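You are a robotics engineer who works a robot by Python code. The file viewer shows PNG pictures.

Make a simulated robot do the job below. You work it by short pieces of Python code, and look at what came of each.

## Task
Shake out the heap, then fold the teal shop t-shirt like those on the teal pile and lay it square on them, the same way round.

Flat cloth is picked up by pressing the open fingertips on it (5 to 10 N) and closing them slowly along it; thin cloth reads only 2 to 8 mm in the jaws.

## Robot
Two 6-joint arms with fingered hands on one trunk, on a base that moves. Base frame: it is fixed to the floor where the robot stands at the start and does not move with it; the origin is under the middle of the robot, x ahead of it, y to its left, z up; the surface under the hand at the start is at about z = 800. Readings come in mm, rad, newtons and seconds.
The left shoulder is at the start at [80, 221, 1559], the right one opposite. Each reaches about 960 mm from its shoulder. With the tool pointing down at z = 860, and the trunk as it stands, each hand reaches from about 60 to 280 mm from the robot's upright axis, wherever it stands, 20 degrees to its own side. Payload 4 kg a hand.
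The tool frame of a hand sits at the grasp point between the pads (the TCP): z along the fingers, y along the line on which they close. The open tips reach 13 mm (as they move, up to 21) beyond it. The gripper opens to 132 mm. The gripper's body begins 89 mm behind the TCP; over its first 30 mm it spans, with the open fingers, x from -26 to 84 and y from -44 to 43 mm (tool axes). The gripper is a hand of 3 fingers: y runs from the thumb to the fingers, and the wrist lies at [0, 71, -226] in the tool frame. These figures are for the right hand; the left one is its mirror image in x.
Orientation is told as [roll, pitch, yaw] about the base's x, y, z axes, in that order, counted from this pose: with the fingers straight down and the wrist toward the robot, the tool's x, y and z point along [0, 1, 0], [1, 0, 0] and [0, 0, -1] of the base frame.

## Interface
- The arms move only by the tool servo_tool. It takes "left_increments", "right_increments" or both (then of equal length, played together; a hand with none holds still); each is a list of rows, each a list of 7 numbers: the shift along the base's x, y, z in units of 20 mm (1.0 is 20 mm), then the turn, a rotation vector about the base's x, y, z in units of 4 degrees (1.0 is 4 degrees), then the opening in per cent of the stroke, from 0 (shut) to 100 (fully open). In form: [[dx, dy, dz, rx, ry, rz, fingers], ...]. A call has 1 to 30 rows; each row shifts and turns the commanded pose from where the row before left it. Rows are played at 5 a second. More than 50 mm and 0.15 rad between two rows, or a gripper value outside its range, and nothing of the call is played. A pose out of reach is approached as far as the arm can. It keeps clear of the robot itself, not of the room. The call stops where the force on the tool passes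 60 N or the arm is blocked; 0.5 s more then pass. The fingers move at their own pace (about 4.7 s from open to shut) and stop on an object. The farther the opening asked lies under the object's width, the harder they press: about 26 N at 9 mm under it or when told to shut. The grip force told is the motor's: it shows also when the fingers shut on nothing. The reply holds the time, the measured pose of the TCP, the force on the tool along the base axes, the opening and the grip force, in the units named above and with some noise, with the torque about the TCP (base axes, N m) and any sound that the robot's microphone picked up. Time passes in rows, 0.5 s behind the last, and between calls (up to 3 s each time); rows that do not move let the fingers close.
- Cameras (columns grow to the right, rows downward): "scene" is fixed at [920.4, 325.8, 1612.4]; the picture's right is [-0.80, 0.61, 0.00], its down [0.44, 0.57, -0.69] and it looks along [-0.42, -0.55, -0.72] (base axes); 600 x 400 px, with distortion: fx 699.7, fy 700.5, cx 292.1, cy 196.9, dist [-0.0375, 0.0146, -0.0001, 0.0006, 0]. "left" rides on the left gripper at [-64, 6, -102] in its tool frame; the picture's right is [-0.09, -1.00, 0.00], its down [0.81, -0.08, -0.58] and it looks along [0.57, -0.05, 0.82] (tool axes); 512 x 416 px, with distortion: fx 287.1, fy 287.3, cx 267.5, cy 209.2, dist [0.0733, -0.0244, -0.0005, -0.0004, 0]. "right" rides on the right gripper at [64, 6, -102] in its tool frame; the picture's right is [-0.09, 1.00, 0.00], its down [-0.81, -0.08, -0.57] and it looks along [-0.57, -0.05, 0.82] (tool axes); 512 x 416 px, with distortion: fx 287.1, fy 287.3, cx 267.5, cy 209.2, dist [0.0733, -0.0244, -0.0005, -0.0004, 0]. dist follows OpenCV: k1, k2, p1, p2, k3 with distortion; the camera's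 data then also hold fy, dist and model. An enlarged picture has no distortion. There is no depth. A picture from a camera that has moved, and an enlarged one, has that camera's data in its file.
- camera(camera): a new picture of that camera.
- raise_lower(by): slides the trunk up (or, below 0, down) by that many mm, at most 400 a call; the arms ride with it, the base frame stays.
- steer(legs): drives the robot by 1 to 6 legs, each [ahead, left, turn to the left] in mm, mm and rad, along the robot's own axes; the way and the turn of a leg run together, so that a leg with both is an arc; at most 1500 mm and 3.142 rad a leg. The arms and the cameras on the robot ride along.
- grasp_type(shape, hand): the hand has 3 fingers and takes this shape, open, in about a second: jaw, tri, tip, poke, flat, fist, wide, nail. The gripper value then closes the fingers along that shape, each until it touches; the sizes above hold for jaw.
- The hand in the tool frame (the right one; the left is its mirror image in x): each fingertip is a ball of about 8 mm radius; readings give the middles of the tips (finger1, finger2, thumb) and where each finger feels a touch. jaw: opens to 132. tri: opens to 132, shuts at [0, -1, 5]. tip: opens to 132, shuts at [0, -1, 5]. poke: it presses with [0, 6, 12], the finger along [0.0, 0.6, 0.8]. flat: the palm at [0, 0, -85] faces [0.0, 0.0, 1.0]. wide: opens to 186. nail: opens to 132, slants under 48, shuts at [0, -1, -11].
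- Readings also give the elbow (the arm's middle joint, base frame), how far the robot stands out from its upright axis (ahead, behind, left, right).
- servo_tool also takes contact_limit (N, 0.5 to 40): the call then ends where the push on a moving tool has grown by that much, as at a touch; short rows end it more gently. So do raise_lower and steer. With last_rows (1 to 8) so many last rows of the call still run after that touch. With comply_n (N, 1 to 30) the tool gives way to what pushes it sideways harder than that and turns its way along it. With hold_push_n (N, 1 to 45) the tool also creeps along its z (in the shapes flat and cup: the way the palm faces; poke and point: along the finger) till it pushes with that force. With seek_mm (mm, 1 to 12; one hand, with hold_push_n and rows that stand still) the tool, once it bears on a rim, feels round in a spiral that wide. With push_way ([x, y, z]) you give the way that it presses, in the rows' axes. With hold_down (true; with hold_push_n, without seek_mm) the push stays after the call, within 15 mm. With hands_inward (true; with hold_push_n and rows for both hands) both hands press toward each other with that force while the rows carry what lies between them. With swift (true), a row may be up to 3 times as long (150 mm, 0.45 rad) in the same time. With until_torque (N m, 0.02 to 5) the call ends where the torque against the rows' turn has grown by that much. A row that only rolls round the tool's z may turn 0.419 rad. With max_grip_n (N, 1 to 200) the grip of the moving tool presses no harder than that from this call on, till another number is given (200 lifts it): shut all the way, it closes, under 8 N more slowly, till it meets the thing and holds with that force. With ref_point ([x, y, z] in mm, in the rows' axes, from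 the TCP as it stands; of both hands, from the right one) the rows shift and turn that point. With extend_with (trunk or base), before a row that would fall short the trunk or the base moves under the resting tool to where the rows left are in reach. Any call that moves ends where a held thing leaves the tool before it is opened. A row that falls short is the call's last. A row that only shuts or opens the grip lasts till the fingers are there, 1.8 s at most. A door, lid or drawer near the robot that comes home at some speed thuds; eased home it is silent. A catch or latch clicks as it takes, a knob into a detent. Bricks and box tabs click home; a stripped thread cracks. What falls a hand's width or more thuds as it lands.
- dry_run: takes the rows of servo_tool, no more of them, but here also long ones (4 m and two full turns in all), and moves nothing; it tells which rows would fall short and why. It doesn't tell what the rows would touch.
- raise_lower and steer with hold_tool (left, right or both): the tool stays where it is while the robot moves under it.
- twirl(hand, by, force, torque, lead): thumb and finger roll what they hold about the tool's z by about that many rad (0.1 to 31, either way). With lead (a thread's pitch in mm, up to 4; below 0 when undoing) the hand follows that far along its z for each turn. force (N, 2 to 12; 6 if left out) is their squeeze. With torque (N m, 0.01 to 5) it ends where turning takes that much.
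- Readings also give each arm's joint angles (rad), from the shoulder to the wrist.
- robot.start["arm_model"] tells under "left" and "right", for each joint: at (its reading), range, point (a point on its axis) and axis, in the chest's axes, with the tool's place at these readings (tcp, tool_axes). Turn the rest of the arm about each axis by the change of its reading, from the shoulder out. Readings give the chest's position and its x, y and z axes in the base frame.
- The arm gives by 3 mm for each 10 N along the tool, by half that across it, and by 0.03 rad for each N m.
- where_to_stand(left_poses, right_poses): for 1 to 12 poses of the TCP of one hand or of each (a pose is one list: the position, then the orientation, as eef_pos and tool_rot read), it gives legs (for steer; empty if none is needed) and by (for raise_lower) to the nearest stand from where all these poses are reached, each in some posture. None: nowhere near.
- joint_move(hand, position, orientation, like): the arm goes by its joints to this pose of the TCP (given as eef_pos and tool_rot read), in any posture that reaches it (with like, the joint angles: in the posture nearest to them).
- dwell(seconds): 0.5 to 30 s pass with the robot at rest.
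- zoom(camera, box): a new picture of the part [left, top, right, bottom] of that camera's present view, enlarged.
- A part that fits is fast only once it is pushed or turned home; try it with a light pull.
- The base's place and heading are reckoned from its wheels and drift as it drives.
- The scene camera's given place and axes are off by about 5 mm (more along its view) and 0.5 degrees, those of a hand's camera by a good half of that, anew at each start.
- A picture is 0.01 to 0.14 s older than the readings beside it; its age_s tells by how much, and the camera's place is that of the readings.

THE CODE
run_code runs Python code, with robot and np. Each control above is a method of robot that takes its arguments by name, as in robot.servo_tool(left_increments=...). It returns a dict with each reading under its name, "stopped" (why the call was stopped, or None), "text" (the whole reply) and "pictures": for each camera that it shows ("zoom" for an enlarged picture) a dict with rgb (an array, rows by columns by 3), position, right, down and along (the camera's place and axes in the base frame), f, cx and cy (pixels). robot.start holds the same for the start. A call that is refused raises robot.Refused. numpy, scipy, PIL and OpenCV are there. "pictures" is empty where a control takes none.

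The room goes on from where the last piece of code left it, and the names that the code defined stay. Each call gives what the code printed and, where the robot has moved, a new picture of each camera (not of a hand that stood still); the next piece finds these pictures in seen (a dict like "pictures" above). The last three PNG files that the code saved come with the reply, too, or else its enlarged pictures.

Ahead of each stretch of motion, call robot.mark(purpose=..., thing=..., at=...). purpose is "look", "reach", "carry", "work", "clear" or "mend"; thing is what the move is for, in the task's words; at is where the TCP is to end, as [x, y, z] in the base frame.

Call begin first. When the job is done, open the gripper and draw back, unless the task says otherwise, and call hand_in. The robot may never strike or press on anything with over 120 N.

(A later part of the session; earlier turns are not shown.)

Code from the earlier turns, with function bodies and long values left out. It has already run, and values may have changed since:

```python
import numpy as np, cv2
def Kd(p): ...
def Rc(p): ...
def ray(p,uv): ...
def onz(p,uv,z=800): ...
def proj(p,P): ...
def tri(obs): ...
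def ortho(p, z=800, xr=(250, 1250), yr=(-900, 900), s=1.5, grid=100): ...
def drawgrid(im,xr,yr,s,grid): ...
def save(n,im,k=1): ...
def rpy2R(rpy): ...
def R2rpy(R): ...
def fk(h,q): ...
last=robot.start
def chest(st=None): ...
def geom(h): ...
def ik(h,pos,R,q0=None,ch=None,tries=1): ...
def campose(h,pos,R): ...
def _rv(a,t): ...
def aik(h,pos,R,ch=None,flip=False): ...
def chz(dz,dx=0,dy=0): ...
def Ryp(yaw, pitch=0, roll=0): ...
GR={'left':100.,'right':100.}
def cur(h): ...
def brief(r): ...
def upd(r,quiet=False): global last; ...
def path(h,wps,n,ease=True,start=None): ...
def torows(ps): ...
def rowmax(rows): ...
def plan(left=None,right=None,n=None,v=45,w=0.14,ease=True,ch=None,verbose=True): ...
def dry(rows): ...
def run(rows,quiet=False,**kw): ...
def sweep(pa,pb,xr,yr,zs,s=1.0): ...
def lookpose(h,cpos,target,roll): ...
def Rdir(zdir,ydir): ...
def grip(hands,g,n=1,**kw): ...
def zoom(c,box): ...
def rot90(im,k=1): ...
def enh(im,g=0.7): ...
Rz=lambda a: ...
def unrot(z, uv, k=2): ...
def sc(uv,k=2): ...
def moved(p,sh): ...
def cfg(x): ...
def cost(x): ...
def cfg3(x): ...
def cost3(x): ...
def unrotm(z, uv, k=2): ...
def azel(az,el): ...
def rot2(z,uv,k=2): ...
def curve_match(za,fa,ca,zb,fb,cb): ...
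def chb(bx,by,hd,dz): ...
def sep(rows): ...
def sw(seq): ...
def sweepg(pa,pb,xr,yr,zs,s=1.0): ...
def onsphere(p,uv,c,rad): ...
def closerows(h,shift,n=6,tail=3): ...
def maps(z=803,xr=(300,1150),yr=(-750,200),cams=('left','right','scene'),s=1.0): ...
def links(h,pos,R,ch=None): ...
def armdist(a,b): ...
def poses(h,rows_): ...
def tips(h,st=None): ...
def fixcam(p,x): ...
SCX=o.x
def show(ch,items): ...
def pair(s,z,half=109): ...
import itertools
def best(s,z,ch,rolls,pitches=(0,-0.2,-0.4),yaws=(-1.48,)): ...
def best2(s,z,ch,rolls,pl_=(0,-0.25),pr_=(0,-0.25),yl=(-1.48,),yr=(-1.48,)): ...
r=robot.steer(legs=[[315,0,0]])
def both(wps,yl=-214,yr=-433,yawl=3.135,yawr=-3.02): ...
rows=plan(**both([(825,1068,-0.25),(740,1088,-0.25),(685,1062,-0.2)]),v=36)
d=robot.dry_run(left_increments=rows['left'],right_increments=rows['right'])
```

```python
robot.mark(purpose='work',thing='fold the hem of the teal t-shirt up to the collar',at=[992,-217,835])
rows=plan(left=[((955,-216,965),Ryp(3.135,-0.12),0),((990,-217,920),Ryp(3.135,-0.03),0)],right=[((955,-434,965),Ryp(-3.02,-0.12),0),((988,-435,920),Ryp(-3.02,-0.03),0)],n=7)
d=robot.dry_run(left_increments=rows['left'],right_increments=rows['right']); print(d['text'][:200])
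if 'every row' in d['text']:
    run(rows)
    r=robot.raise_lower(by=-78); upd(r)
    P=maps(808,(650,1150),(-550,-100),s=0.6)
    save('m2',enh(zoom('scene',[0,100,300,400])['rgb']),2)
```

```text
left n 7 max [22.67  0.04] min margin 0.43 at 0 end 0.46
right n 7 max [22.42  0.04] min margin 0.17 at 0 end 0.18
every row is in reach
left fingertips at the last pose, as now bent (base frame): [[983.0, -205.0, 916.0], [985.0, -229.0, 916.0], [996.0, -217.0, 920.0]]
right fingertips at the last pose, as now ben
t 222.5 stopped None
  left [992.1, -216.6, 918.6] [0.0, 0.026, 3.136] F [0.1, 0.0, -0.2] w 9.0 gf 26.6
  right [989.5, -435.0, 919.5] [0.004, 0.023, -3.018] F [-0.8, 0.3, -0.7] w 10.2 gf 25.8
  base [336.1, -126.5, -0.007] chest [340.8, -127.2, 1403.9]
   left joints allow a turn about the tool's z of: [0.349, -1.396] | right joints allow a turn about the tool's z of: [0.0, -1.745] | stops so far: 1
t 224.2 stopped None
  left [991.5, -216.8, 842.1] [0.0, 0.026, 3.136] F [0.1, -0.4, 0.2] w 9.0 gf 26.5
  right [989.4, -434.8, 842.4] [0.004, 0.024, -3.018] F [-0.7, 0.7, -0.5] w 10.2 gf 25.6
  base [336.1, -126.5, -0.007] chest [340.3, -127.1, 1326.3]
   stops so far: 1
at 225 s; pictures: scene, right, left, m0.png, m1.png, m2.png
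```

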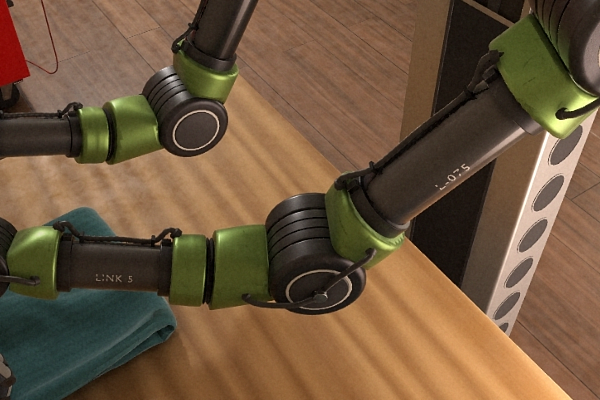

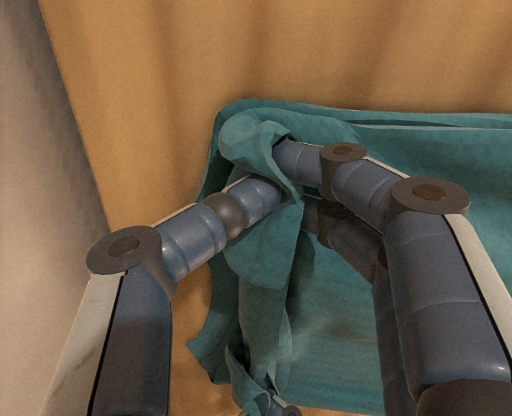

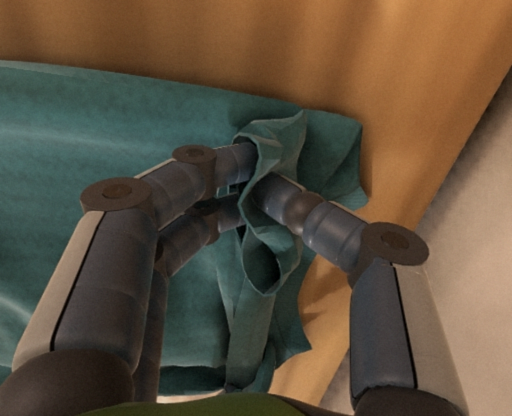

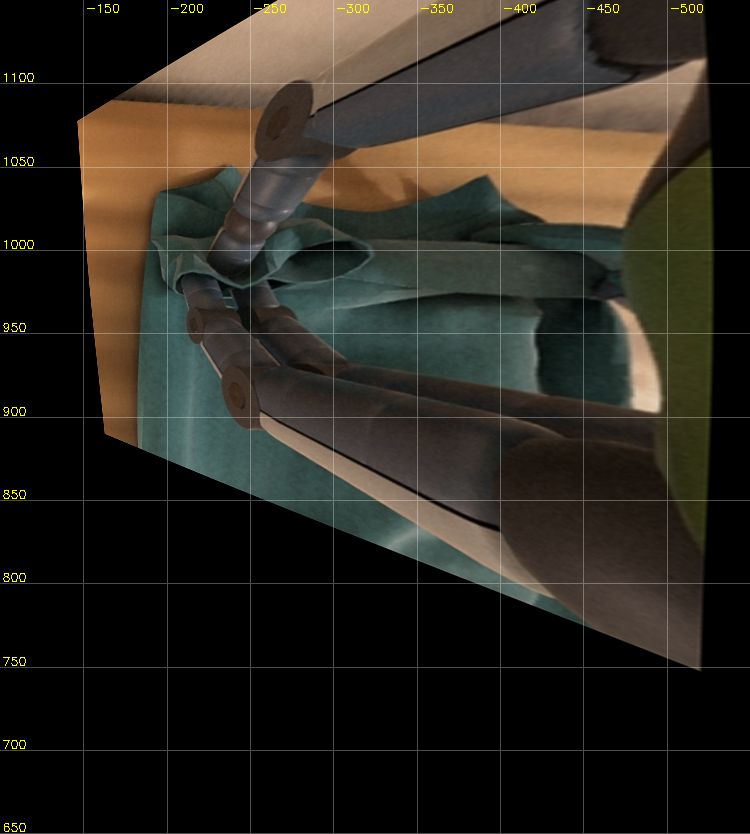

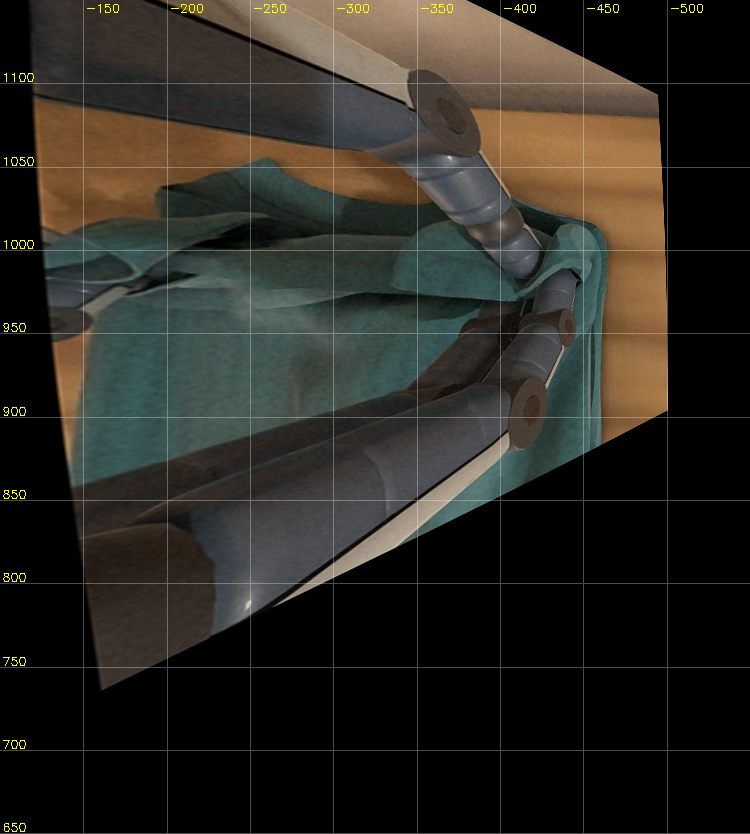

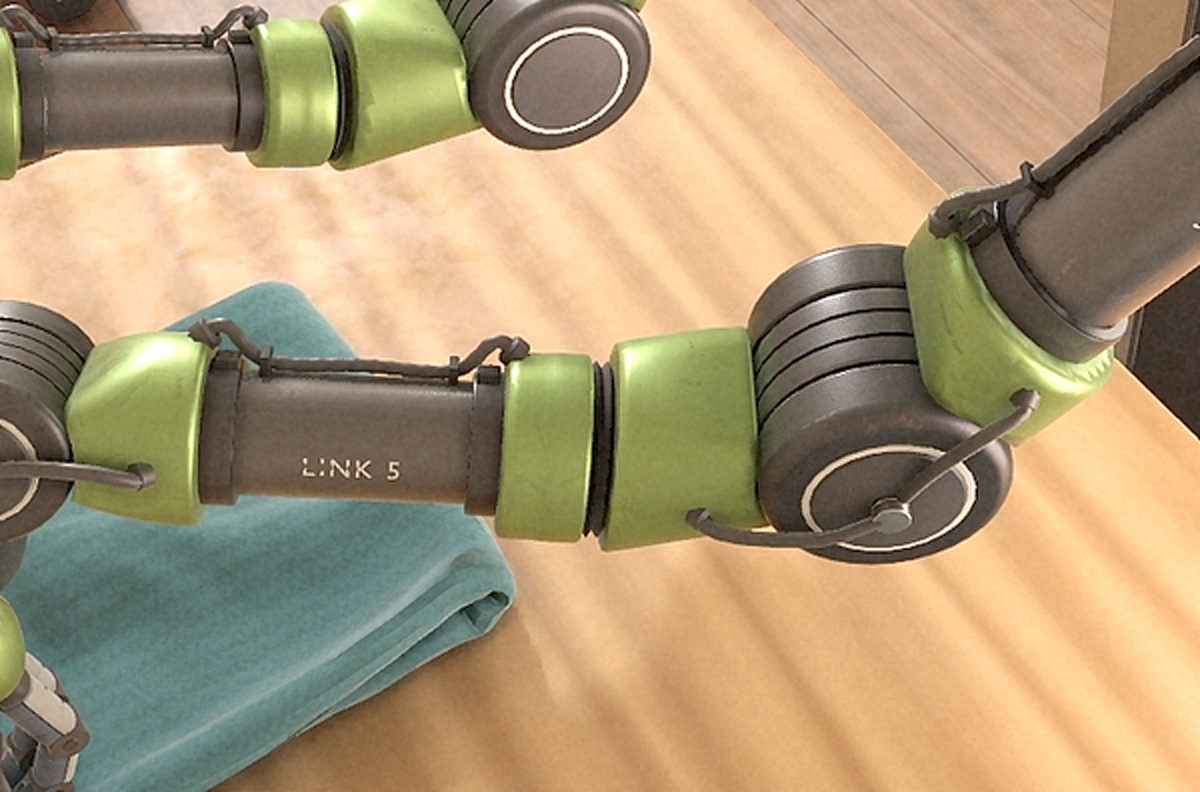

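```python
Z=zoom('scene',[60,260,240,400]); save('m0',enh(Z['rgb']),2)
S=fixcam(P['scene'],SCX)
save('m1',ortho(S,812,(600,1000),(-550,-100),0.5,50))
save('m2',np.hstack([enh(P['left']['rgb']),enh(P['right']['rgb'])]),2)
print(Z['rgb'].shape)
```

```text
(396, 600, 3)
at 225 s; pictures: m0.png, m1.png
```

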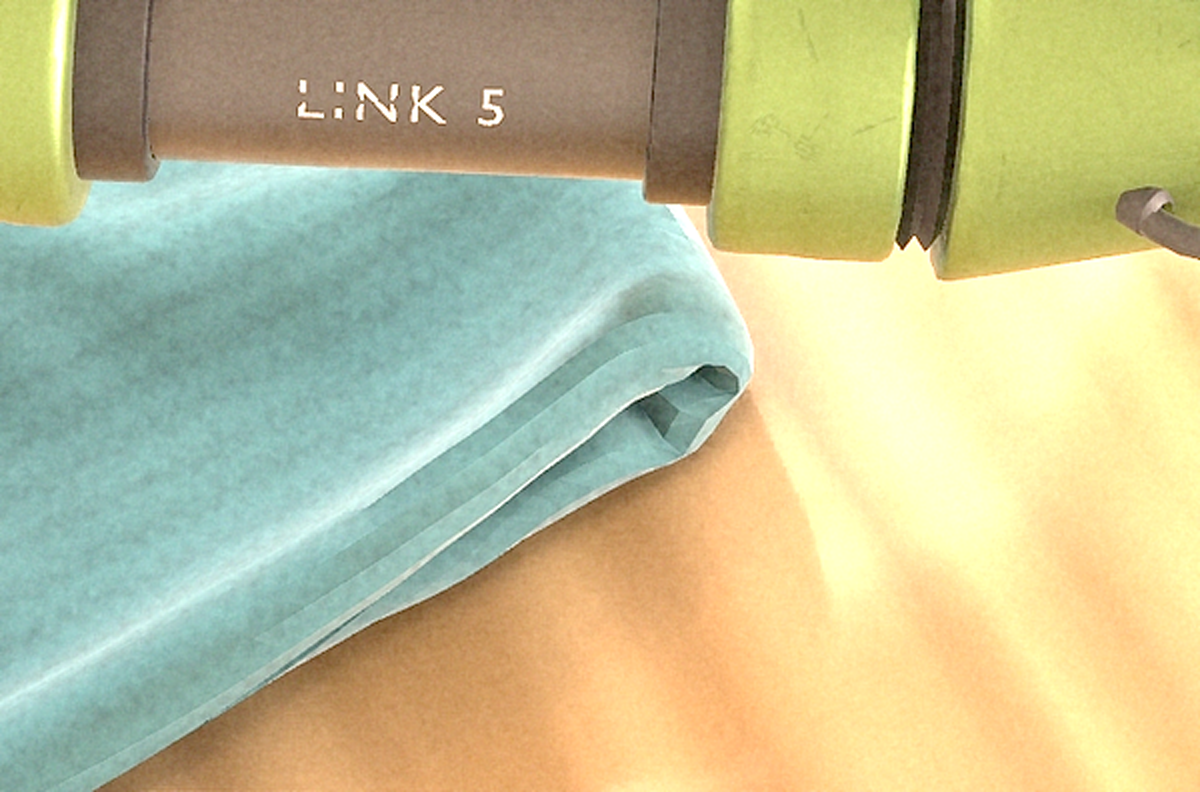

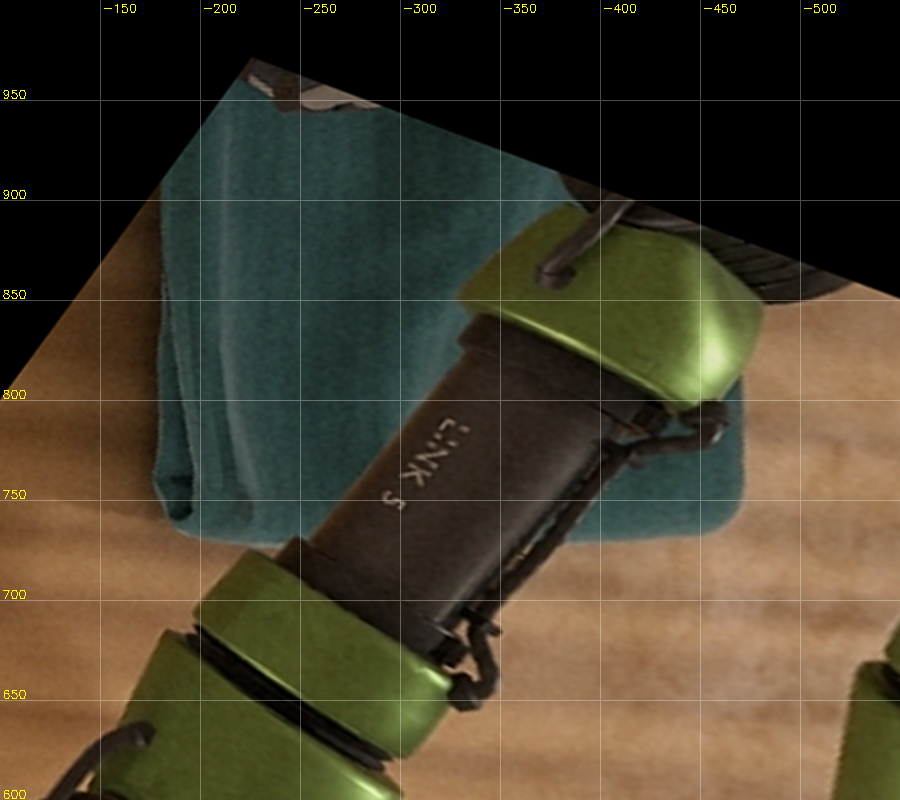

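```python
robot.mark(purpose='reach',thing='shoulders of the folded teal t-shirt',at=[1019,-218,818])
RLp=Ryp(3.135,0.09); RRp=Ryp(-3.04,0.09)
rows=plan(left=[((992,-218,831),Ryp(3.135,0),7,0.2),((1020,-218,829),RLp,43,0.85),((1020,-218,824),RLp,43,1)],
          right=[((990,-436,831),Ryp(-3.03,0),7,0.2),((1010,-435,829),RRp,34,0.85),((1010,-435,824),RRp,34,1)],n=13,ease=False)
print(np.round(rows['left'],2))
d=robot.dry_run(left_increments=rows['left'],right_increments=rows['right']); print(d['text'][:600])
if 'every row' in d['text']:
    run(rows)
    print([np.round(t) for t in tips('left')],[np.round(t) for t in tips('right')])
    PL=robot.camera(camera='left')['pictures']['left']; PR=robot.camera(camera='right')['pictures']['right']
    save('m0',enh(PL['rgb']),2); save('m1',enh(PR['rgb']),2)
```

```text
left n 13 max [5.55 0.01] min margin 0.27 at 12 end 0.27
right n 13 max [5.7  0.01] min margin 0.14 at 8 end 0.14
[[ 0.000e+00 -3.000e-02 -2.800e-01  0.000e+00  1.400e-01 -1.000e-02
   2.690e+00]
 [ 1.000e-02 -2.000e-02 -2.200e-01  0.000e+00  1.400e-01 -1.000e-02
   5.380e+00]
 [ 2.000e-02 -1.000e-02 -7.000e-02  0.000e+00  1.500e-01 -0.000e+00
   8.700e+00]
 [ 1.000e-01  0.000e+00 -2.000e-02  0.000e+00  1.500e-01 -0.000e+00
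   1.296e+01]
 [ 1.800e-01  0.000e+00 -1.000e-02 -0.000e+00  1.500e-01 -0.000e+00
   1.722e+01]
 [ 2.200e-01  0.000e+00 -1.000e-02  0.000e+00  1.500e-01  0.000e+00
   2.149e+01]
 [ 2.400e-01  0.000e+00 -0.000e+00  0.000e+00  1.500e-01  0.000e+00
   2.575e+01]
 [ 2.400e-01  0.000e+00 -1.000e-02 -0.000e+00  1.500e-01 -0.000e+00
   3.001e+01]
 [ 2.000e-01  0.000e+00 -1.000e-02  0.000e+00  1.500e-01  0.000e+00
   3.427e+01]
 [ 1.400e-01  0.000e+00 -1.000e-02 -0.000e+00  1.500e-01 -0.000e+00
   3.853e+01]
 [ 6.000e-02  0.000e+00 -2.000e-02 -0.000e+00  1.500e-01 -0.000e+00
   4.279e+01]
 [ 0.000e+00  0.000e+00 -9.000e-02 -0.000e+00  1.000e-02 -0.000e+00
   4.300e+01]
 [ 0.000e+00  0.000e+00 -1.600e-01  0.000e+00  0.000e+00  0.000e+00
   4.300e+01]]
every row is in reach
left fingertips at the last pose, as now bent (base frame): [[1011.0, -206.0, 821.0], [1013.0, -230.0, 821.0], [1025.0, -218.0, 824.0]]
right fingertips at the last pose, as now bent (base frame): [[1002.0, -448.0, 821.0], [1001.0, -424.0, 821.0], [1015.0, -434.0, 824.0]]
t 227.8 stopped None
  left [1020.4, -217.7, 823.5] [0.004, -0.089, 3.136] F [-0.2, -1.3, 2.0] w 56.5 gf 0.1
  right [1010.4, -435.0, 823.8] [-0.01, -0.089, -3.044] F [-0.8, 0.1, 1.4] w 43.5 gf 0.1
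  base [336.0, -126.5, -0.007] chest [340.3, -127.1, 1326.4]
   left joints allow a turn about the tool's z of: [0.349, -0.524] | right joints allow a turn about the tool's z of: [0.0, -1.92] | stops so far: 1
[array([ 983., -205.,  822.]), array([ 983., -229.,  822.]), array([1057., -218.,  816.])] [array([ 981., -450.,  822.]), array([ 978., -425.,  822.]), array([1041., -432.,  817.])]
at 228 s; pictures: scene, right, left, m0.png, m1.png
```

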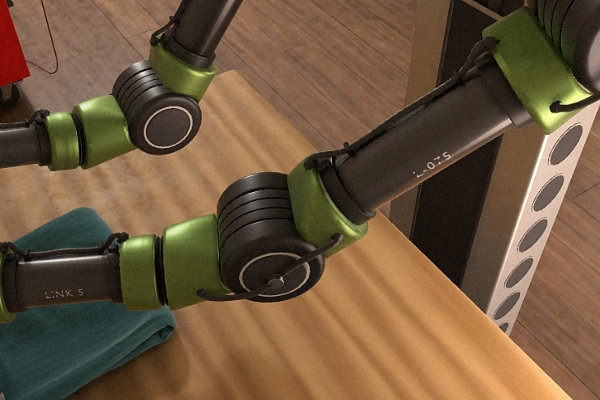

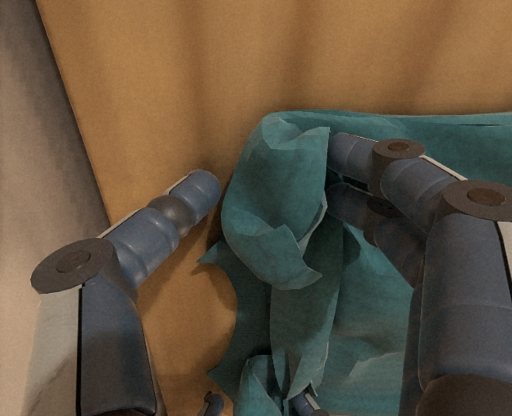

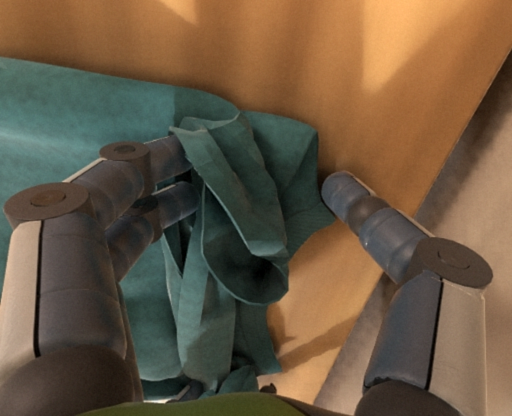

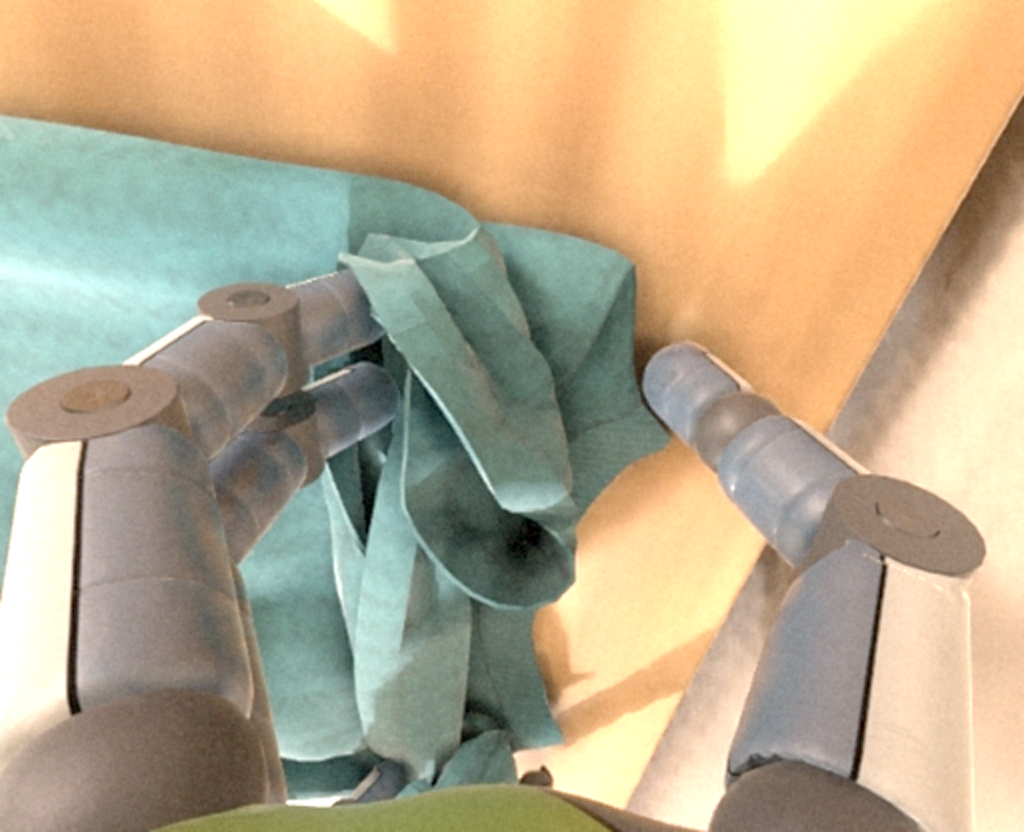

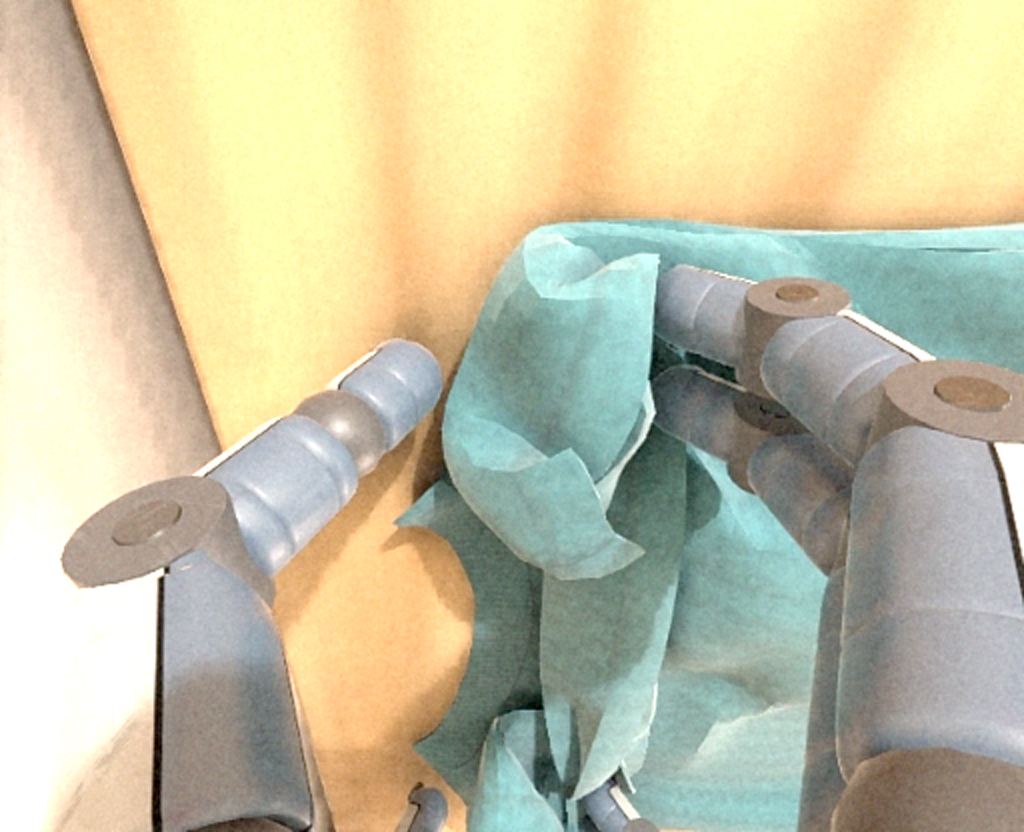

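```python
robot.mark(purpose='work',thing='pinch the shoulders of the folded teal t-shirt',at=[1002,-218,815])
run({'left':[[0,0,0,0,0,0,43.0]]*6,'right':[[0,0,0,0,0,0,34.0]]*6},hold_push_n=6)
print([np.round(t) for t in tips('left')],[np.round(t) for t in tips('right')])
PL=robot.camera(camera='left')['pictures']['left']; PR=robot.camera(camera='right')['pictures']['right']
save('m0',enh(PL['rgb']),2); save('m1',enh(PR['rgb']),2)
```

```text
t 230.2 stopped None
  left [1020.3, -218.5, 821.4] [0.004, -0.091, 3.135] F [-0.2, 0.6, 5.6] w 55.6 gf 0.2
  right [1010.1, -435.0, 821.4] [-0.01, -0.089, -3.042] F [-1.2, 0.3, 4.8] w 44.2 gf 0.1
  base [336.0, -126.5, -0.007] chest [339.4, -126.7, 1326.4]
   left joints allow a turn about the tool's z of: [0.349, -0.524] | right joints allow a turn about the tool's z of: [0.0, -1.92] | stops so far: 1 | left_mean force: [-0.32, 0.08, 3.93] | right_mean force: [-0.96, 0.01, 3.69]
[array([ 984., -207.,  819.]), array([ 984., -231.,  820.]), array([1057., -219.,  814.])] [array([ 981., -450.,  820.]), array([ 977., -425.,  819.]), array([1041., -432.,  814.])]
at 230 s; pictures: scene, m0.png, m1.png
```

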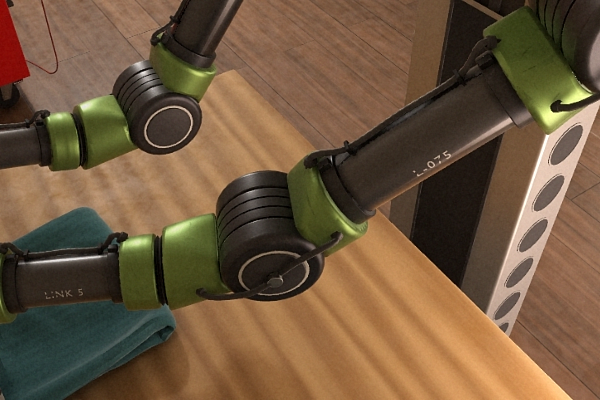

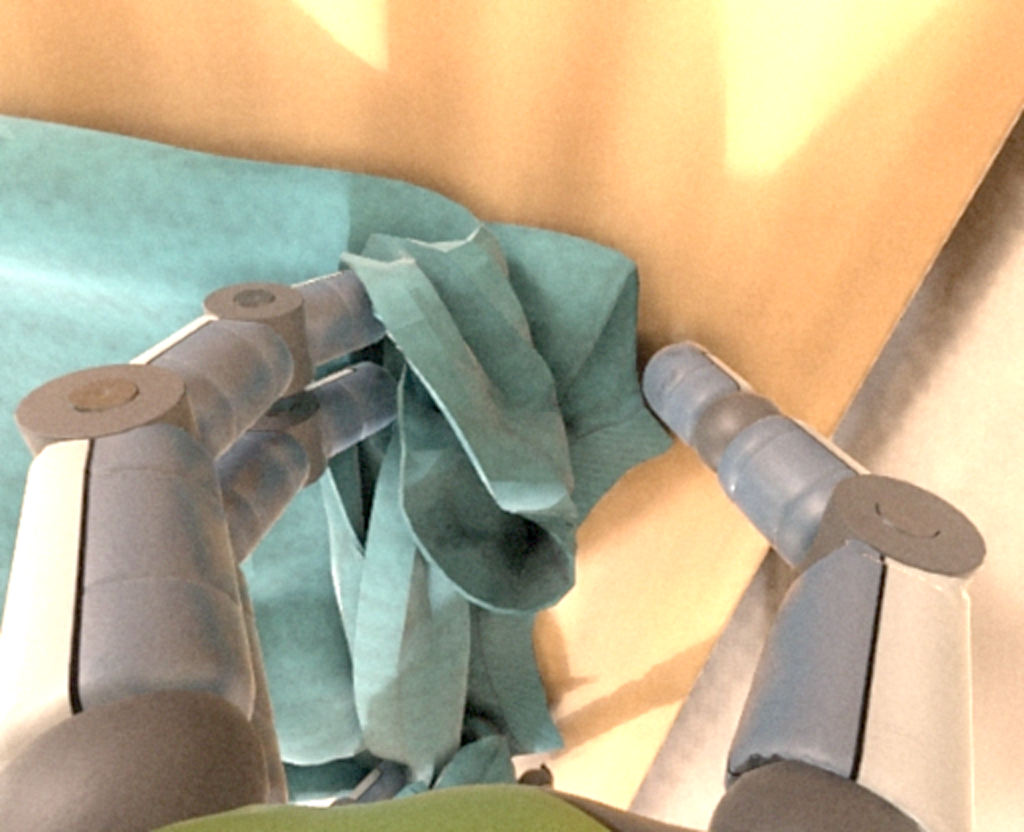

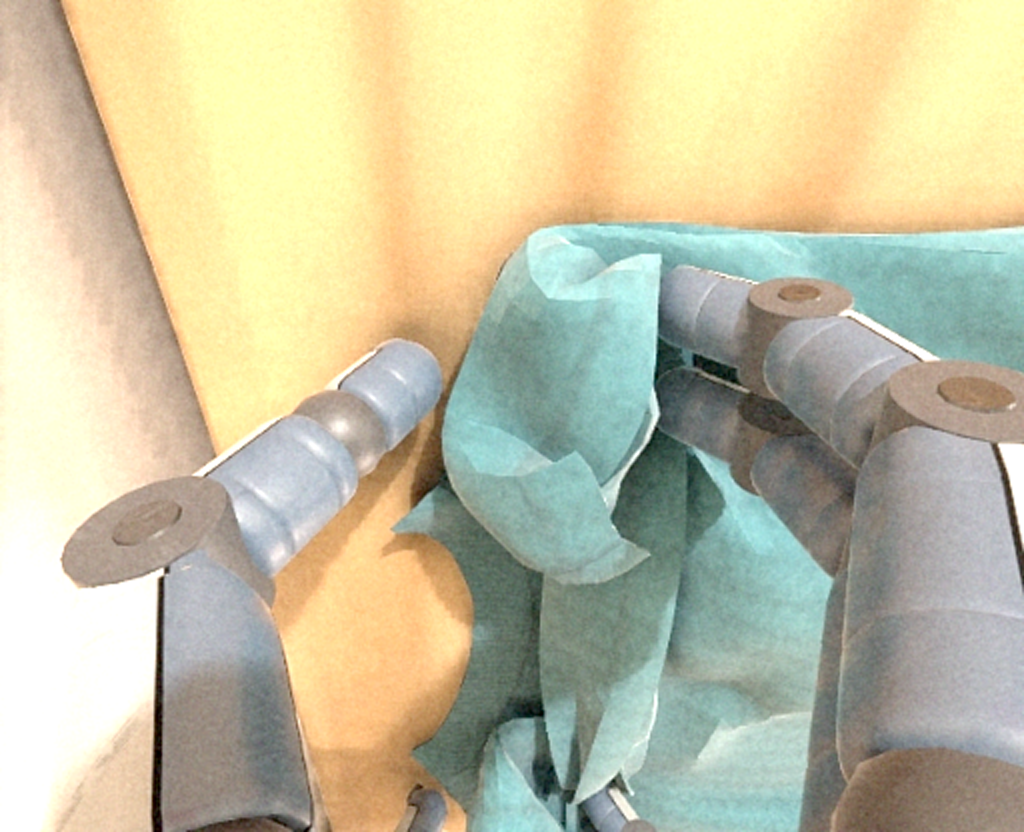

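```python
def tiprows(h,dp,n,arm):
    return [[-dp/n*5/20,0,-dp/n*arm/20,0,float(np.degrees(dp/n)/4),0,GR[h]] for _ in range(n)]
def closing(h,g1,shift,n):
    gs=np.linspace(GR[h],g1,n+1)[1:]; sh=np.array(shift,float)/n/20
    return [[*map(float,sh),0,0,0,float(g)] for g in gs]+[[0,0,0,0,0,0,g] for g in (10.,0.,0.,0.,0.,0.)]
rows={'left':tiprows('left',0.10,3,30)+[[0,0,0,0,0,0,43.]]*2+closing('left',15,[-17,0,0],7),
      'right':tiprows('right',0.11,3,25)+[[0,0,0,0,0,0,34.]]*2+closing('right',15,[-11,-1,0],7)}
d=robot.dry_run(left_increments=rows['left'],right_increments=rows['right']); print(d['text'][:600])
if 'every row' in d['text']:
    run(rows,hold_push_n=7)
    print([np.round(t) for t in tips('left')],[np.round(t) for t in tips('right')])
    PL=robot.camera(camera='left')['pictures']['left']; PR=robot.camera(camera='right')['pictures']['right']
    save('m0',enh(PL['rgb']),2); save('m1',enh(PR['rgb']),2)
```

```text
every row is in reach
left fingertips at the last pose, as now bent (base frame): [[966.0, -206.0, 817.0], [966.0, -230.0, 817.0], [1038.0, -218.0, 805.0]]
right fingertips at the last pose, as now bent (base frame): [[969.0, -451.0, 816.0], [966.0, -427.0, 817.0], [1027.0, -433.0, 805.0]]
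t 234.4 stopped None
  left [1003.6, -217.9, 819.1] [0.004, -0.19, 3.136] F [0.1, -0.2, 7.4] w 18.1 gf 26.0
  right [999.3, -435.6, 819.7] [-0.017, -0.19, -3.042] F [0.9, -0.6, 6.8] w 16.9 gf 26.3
  base [336.0, -126.5, -0.007] chest [339.3, -126.5, 1326.4]
   left joints allow a turn about the tool's z of: [0.349, -0.524] | right joints allow a turn about the tool's z of: [0.0, -1.571] | stops so far: 1 | left_mean force: [0.43, -0.1, 6.99] | right_mean force: [1.12, -0.69, 7.02]
[array([ 990., -206.,  819.]), array([ 992., -230.,  820.]), array([1013., -218.,  817.])] [array([ 990., -449.,  819.]), array([ 988., -424.,  820.]), array([1009., -435.,  818.])]
at 235 s; pictures: scene, right, left, m0.png, m1.png
```

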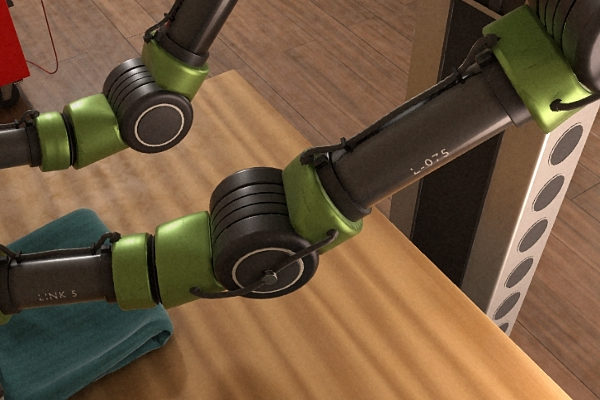

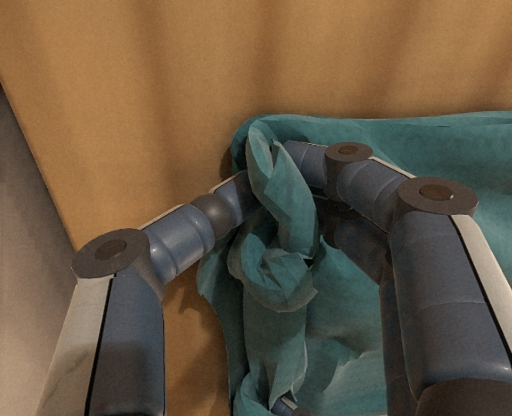

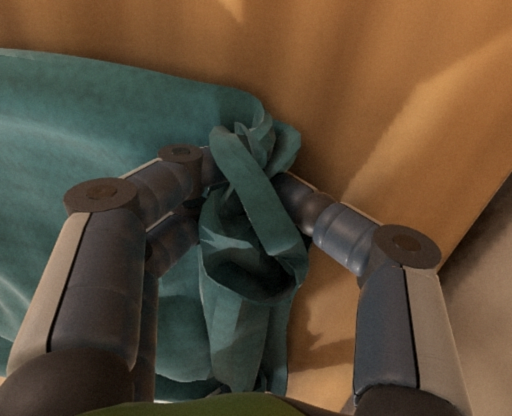

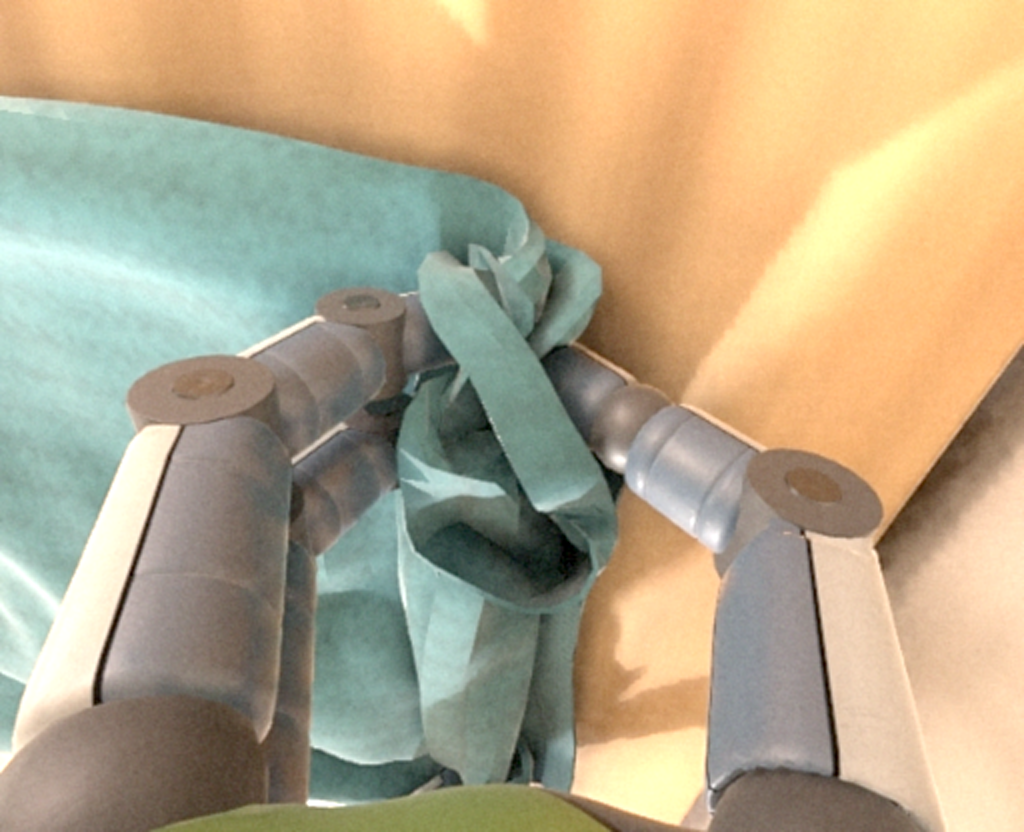

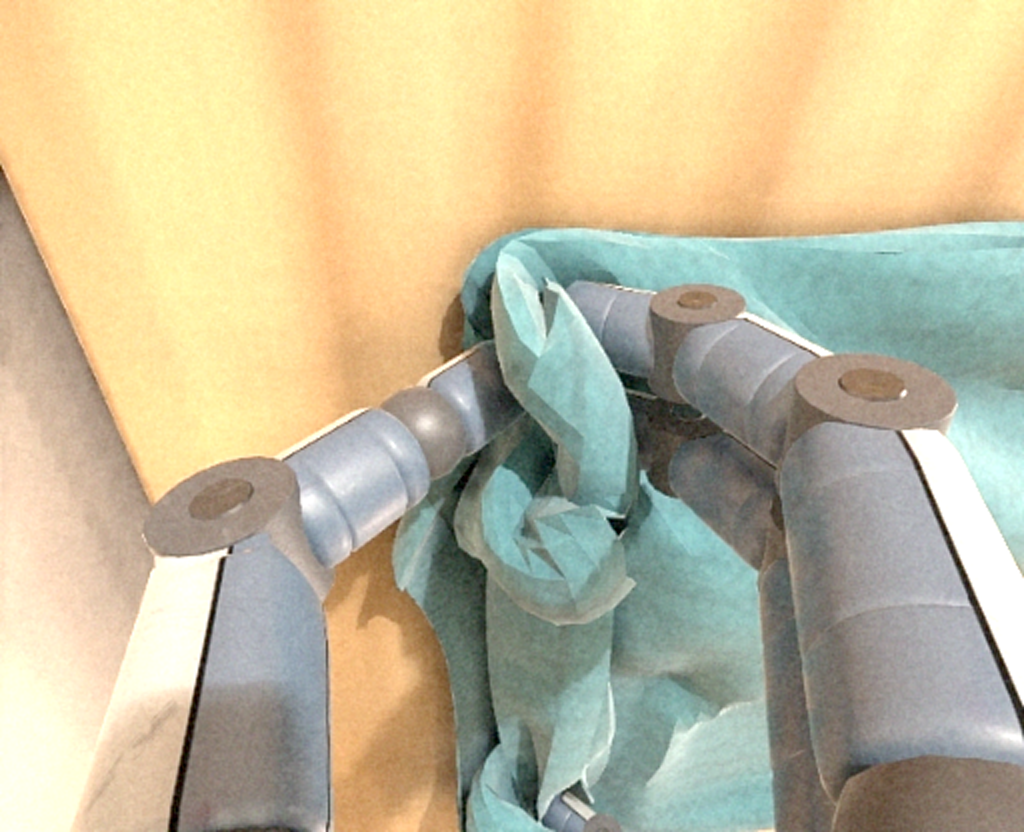

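```python
robot.mark(purpose='carry',thing='folded teal t-shirt',at=[985,-218,880])
rows=plan(left=[((985,-218,880),Ryp(3.135,0.1),0)],right=[((983,-436,880),Ryp(-3.04,0.1),0)],n=6)
d=robot.dry_run(left_increments=rows['left'],right_increments=rows['right']); print(d['text'][:100])
if 'every row' in d['text']:
    run(rows)
    PL=robot.camera(camera='left')['pictures']['left']; PR=robot.camera(camera='right')['pictures']['right']
    save('m0',enh(PL['rgb']),2); save('m1',enh(PR['rgb']),2)
```

```text
left n 6 max [14.15  0.02] min margin 0.24 at 0 end 0.39
right n 6 max [13.88  0.02] min margin 0.12 at 1 end 0.12
every row is in reach
left fingertips at the last pose, as now bent (base frame): [[970.0, -206.0, 8
t 237.0 stopped None
  left [984.0, -217.7, 876.1] [-0.003, -0.103, 3.136] F [0.4, -0.3, -1.4] w 16.1 gf 26.0
  right [981.7, -436.0, 875.4] [-0.016, -0.105, -3.042] F [0.6, -0.7, -1.6] w 15.0 gf 25.9
  base [336.0, -126.5, -0.007] chest [341.0, -127.2, 1326.3]
   left joints allow a turn about the tool's z of: [0.349, -1.222] | right joints allow a turn about the tool's z of: [0.0, -1.396] | stops so far: 1
at 237 s; pictures: scene, right, left, m0.png, m1.png
```

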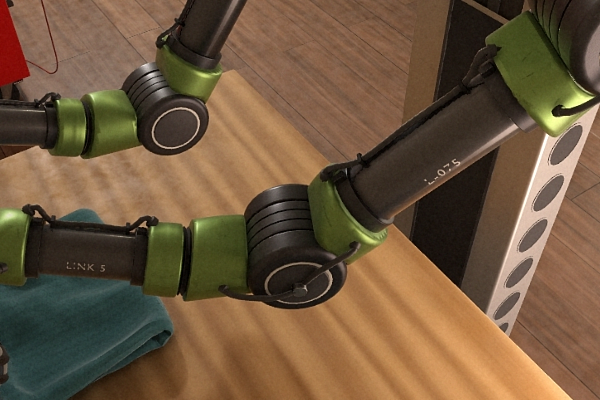

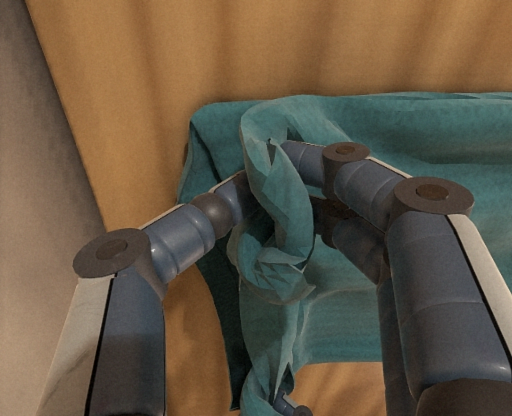

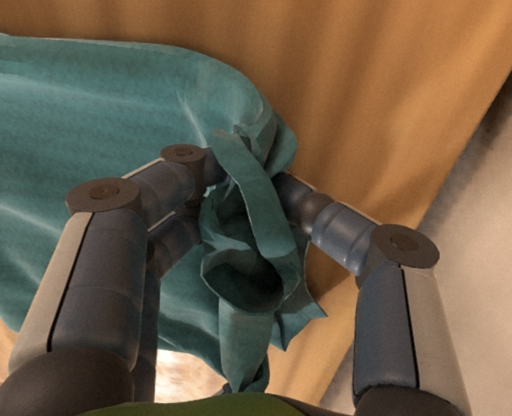

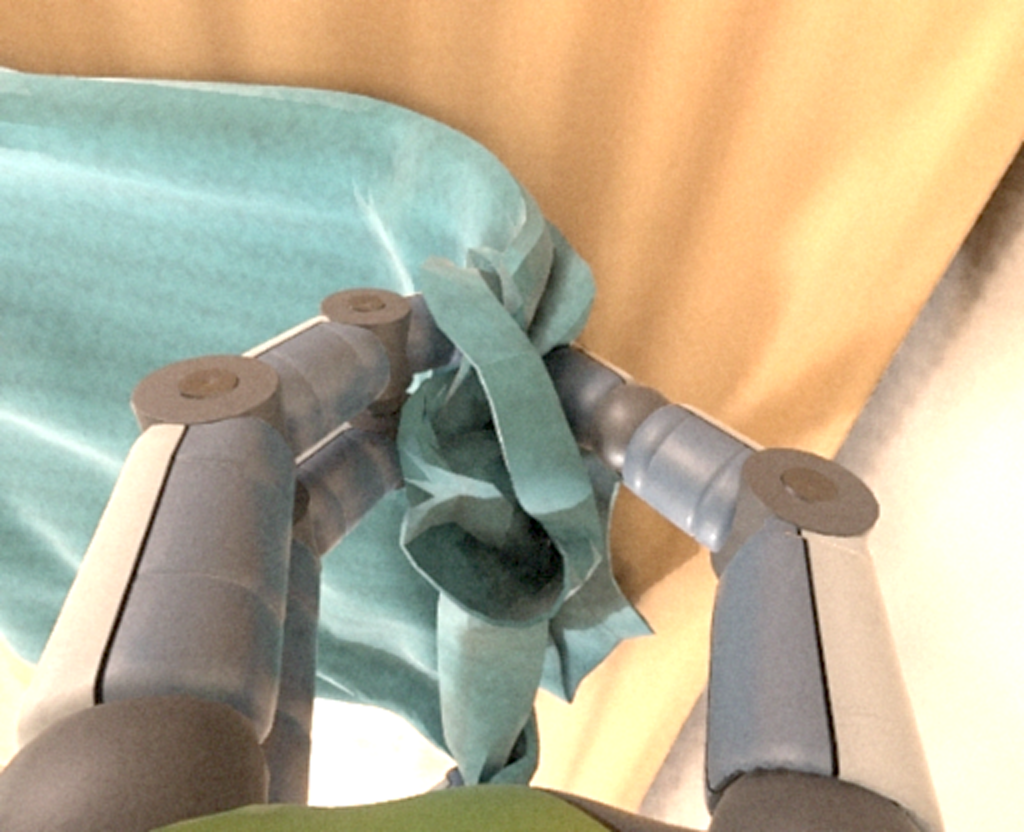

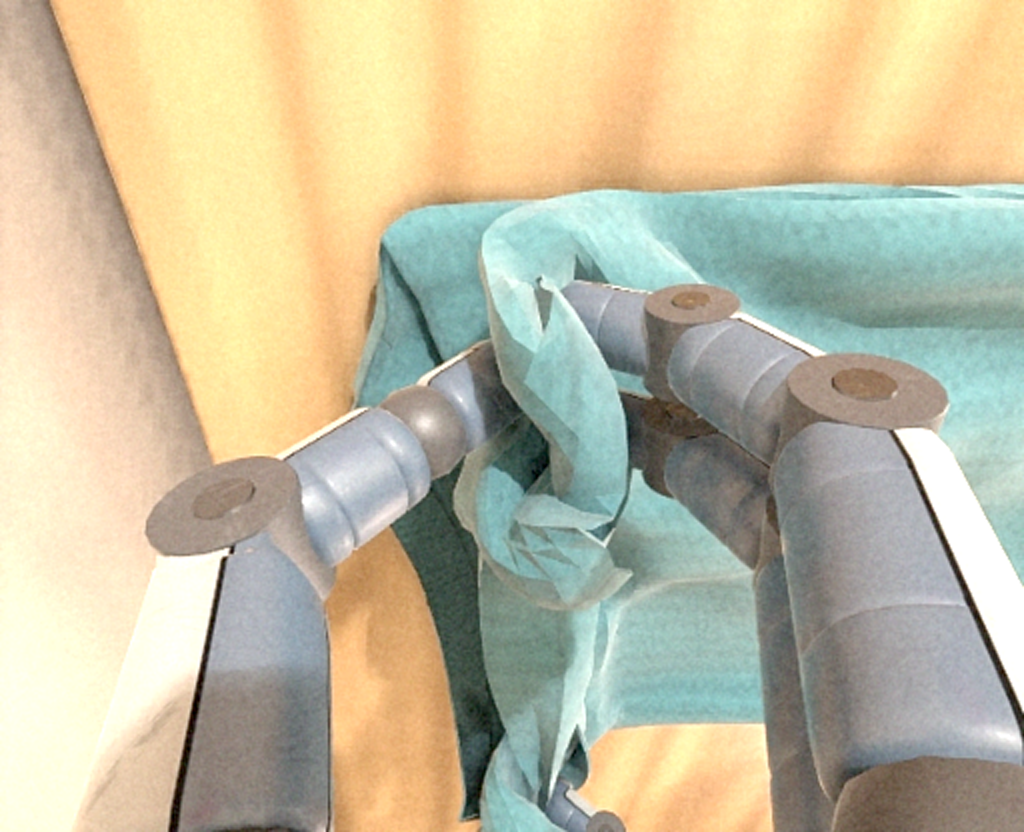

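```python
res=[]
for bx,by,hd,dz in itertools.product((220,300,340),(-130,-60,10,80,150),(0,0.3,0.55,0.8),(-155,-80,0,80)):
    if bx>300 and hd>0.35: continue
    ch=chb(bx,by,hd,dz)
    b2=best2(15,850,ch,(-0.3,),(0,-0.2),(0,-0.2,0.15))
    b2v=best2(15,850,ch,(0,),(0,-0.2),(0,-0.2,0.15))
    if max(b2[0],b2v[0])<=0: continue
    b1=best2(355,1180,ch,(0,0.3,0.6),(0,-0.3,-0.6),(0,-0.3))
    bm=best2(200,1020,ch,(0,0.3),(0,-0.3),(0,-0.3))
    res.append((round(min(b1[0],bm[0],max(b2[0],b2v[0])),2),bx,by,hd,dz,b1,bm[0],b2,b2v[0]))
for r_ in sorted(res,reverse=True)[:14]: print(r_)
print()
for r_ in sorted(res,key=lambda r:-r[7][0])[:8]: print(r_)
```

```text
(-0.24, 300, -60, 0.8, -80, (-0.24, 0.0, -0.6, 0.0, -0.07, -0.1, 134.0), 0.15, (-1.13, -0.3, 0.0, 0.15, 0.61, -0.68, 0.0), 0.1)
(-0.39, 220, -60, 0.8, -155, (-0.39, 0.0, -0.6, -0.3, -0.09, -0.09, 112.0), 0.05, (-1.13, -0.3, 0.0, 0.15, 0.48, -0.74, 0.0), 0.01)
(-0.52, 300, -60, 0.8, -155, (-0.52, 0.3, -0.6, 0.0, -0.02, 0.01, 92.0), 0.14, (0.01, -0.3, -0.2, -0.2, 0.52, 0.01, 192.0), 0.29)
(-0.6, 300, 10, 0.8, 0, (-0.6, 0.0, -0.6, 0.0, -0.02, -0.03, 80.0), -0.07, (-1.13, -0.3, 0.0, 0.15, 0.58, -0.64, 0.0), 0.06)
(-0.67, 220, 150, 0.8, -155, (-0.67, 0.6, -0.6, -0.3, -0.05, 0.1, 69.0), -0.51, (0.05, -0.3, -0.2, 0.15, 0.36, 0.51, 177.0), -0.12)
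(-0.7, 220, 150, 0.8, -80, (-0.7, 0.6, -0.6, -0.3, -0.05, 0.11, 65.0), -0.53, (0.15, -0.3, -0.2, 0.15, 0.56, 0.23, 192.0), -0.03)
(-0.84, 300, 10, 0.8, -80, (-0.84, 0.3, -0.6, 0.0, -0.06, 0.0, 44.0), 0.01, (0.11, -0.3, -0.2, -0.2, 0.66, 0.17, 187.0), 0.25)
(-0.85, 300, 80, 0.8, 0, (-0.85, 0.6, -0.6, -0.3, -0.07, 0.23, 42.0), -0.3, (0.11, -0.3, -0.2, -0.2, 0.82, 0.14, 186.0), 0.23)
(-0.86, 220, 10, 0.8, -155, (-0.86, 0.3, -0.6, -0.3, -0.01, 0.07, 41.0), -0.07, (0.0, -0.3, -0.2, -0.2, 0.49, 0.19, 170.0), 0.15)
(-0.87, 300, 10, 0.55, -80, (-0.87, 0.6, -0.6, 0.0, -0.08, 0.27, 39.0), 0.05, (-1.13, -0.3, 0.0, 0.15, 0.49, -0.68, 0.0), 0.08)
(-0.89, 300, 10, 0.8, -155, (-0.89, 0.3, -0.6, 0.0, -0.09, -0.07, 36.0), -0.04, (0.28, -0.3, -0.2, 0.0, 0.45, 0.37, 212.0), 0.32)
(-0.89, 300, 10, 0.55, -155, (-0.89, 0.6, -0.6, 0.0, -0.04, 0.23, 36.0), -0.07, (0.04, -0.3, -0.2, -0.2, 0.44, 0.04, 185.0), 0.23)
(-0.89, 220, 80, 0.8, -155, (-0.89, 0.6, -0.6, 0.0, 0.03, 0.07, 36.0), -0.23, (0.21, -0.3, -0.2, 0.15, 0.43, 0.21, 202.0), 0.06)
(-0.91, 220, 150, 0.8, 0, (-0.91, 0.6, -0.6, 0.0, -0.02, -0.04, 33.0), -0.7, (-0.04, -0.3, -0.2, -0.2, 0.56, 0.18, 164.0), 0.06)

(-1.04, 300, 80, 0.8, -155, (-1.04, 0.6, -0.6, 0.0, -0.05, 0.05, 14.0), -0.36, (0.32, -0.3, -0.2, 0.15, 0.39, 0.57, 218.0), 0.2)
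(-1.13, 340, 150, 0.3, -155, (-1.13, 0.6, 0.0, 0.0, -0.59, 0.08, 0.0), -1.13, (0.31, -0.3, -0.2, 0.15, 0.36, 0.36, 216.0), 0.18)
(-0.89, 300, 10, 0.8, -155, (-0.89, 0.3, -0.6, 0.0, -0.09, -0.07, 36.0), -0.04, (0.28, -0.3, -0.2, 0.0, 0.45, 0.37, 212.0), 0.32)
(-0.92, 300, 80, 0.8, -80, (-0.92, 0.6, -0.6, -0.3, -0.07, 0.18, 32.0), -0.17, (0.28, -0.3, -0.2, 0.15, 0.59, 0.28, 218.0), 0.24)
(-1.13, 300, 150, 0.55, -80, (-1.13, 0.6, 0.0, 0.0, -0.55, 0.01, 0.0), -1.13, (0.24, -0.3, -0.2, 0.15, 0.51, 0.24, 216.0), 0.15)
(-1.13, 300, 150, 0.55, -155, (-1.13, 0.6, 0.0, 0.0, -0.53, 0.03, 0.0), -1.13, (0.23, -0.3, -0.2, 0.15, 0.3, 0.56, 205.0), 0.1)
(-1.13, 300, 150, 0.8, -80, (-1.13, 0.6, 0.0, 0.0, -0.46, -0.09, 0.0), -0.52, (0.23, -0.3, -0.2, 0.15, 0.53, 0.66, 204.0), 0.07)
(-1.13, 300, 80, 0.55, -155, (-1.13, 0.6, 0.0, 0.0, -0.43, 0.13, 0.0), -1.13, (0.22, -0.3, -0.2, 0.0, 0.38, 0.36, 203.0), 0.24)
at 237 s; pictures: none, as the robot has not moved
```

```python
S=robot.camera(camera='scene')['pictures']['scene']; S2=fixcam(S,SCX)
im=cv2.resize(enh(S['rgb'],0.8),None,fx=2,fy=2,interpolation=cv2.INTER_CUBIC)
im=cv2.resize(S['rgb'],None,fx=2,fy=2,interpolation=cv2.INTER_CUBIC)
bx,by,hd=last['robot x, y, heading']
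for (dx,dy),col in (((-50,90),(255,0,0)),((-50,-90),(0,255,0)),((-150,90),(0,0,255))):
    uv=proj(S2,[[bx+dx,by+dy,z] for z in (500,800,1100)])*2
    cv2.polylines(im,[uv.astype(np.int32)],False,col,1)
save('m0',im)
```

```text
at 237 s; pictures: m0.png
```

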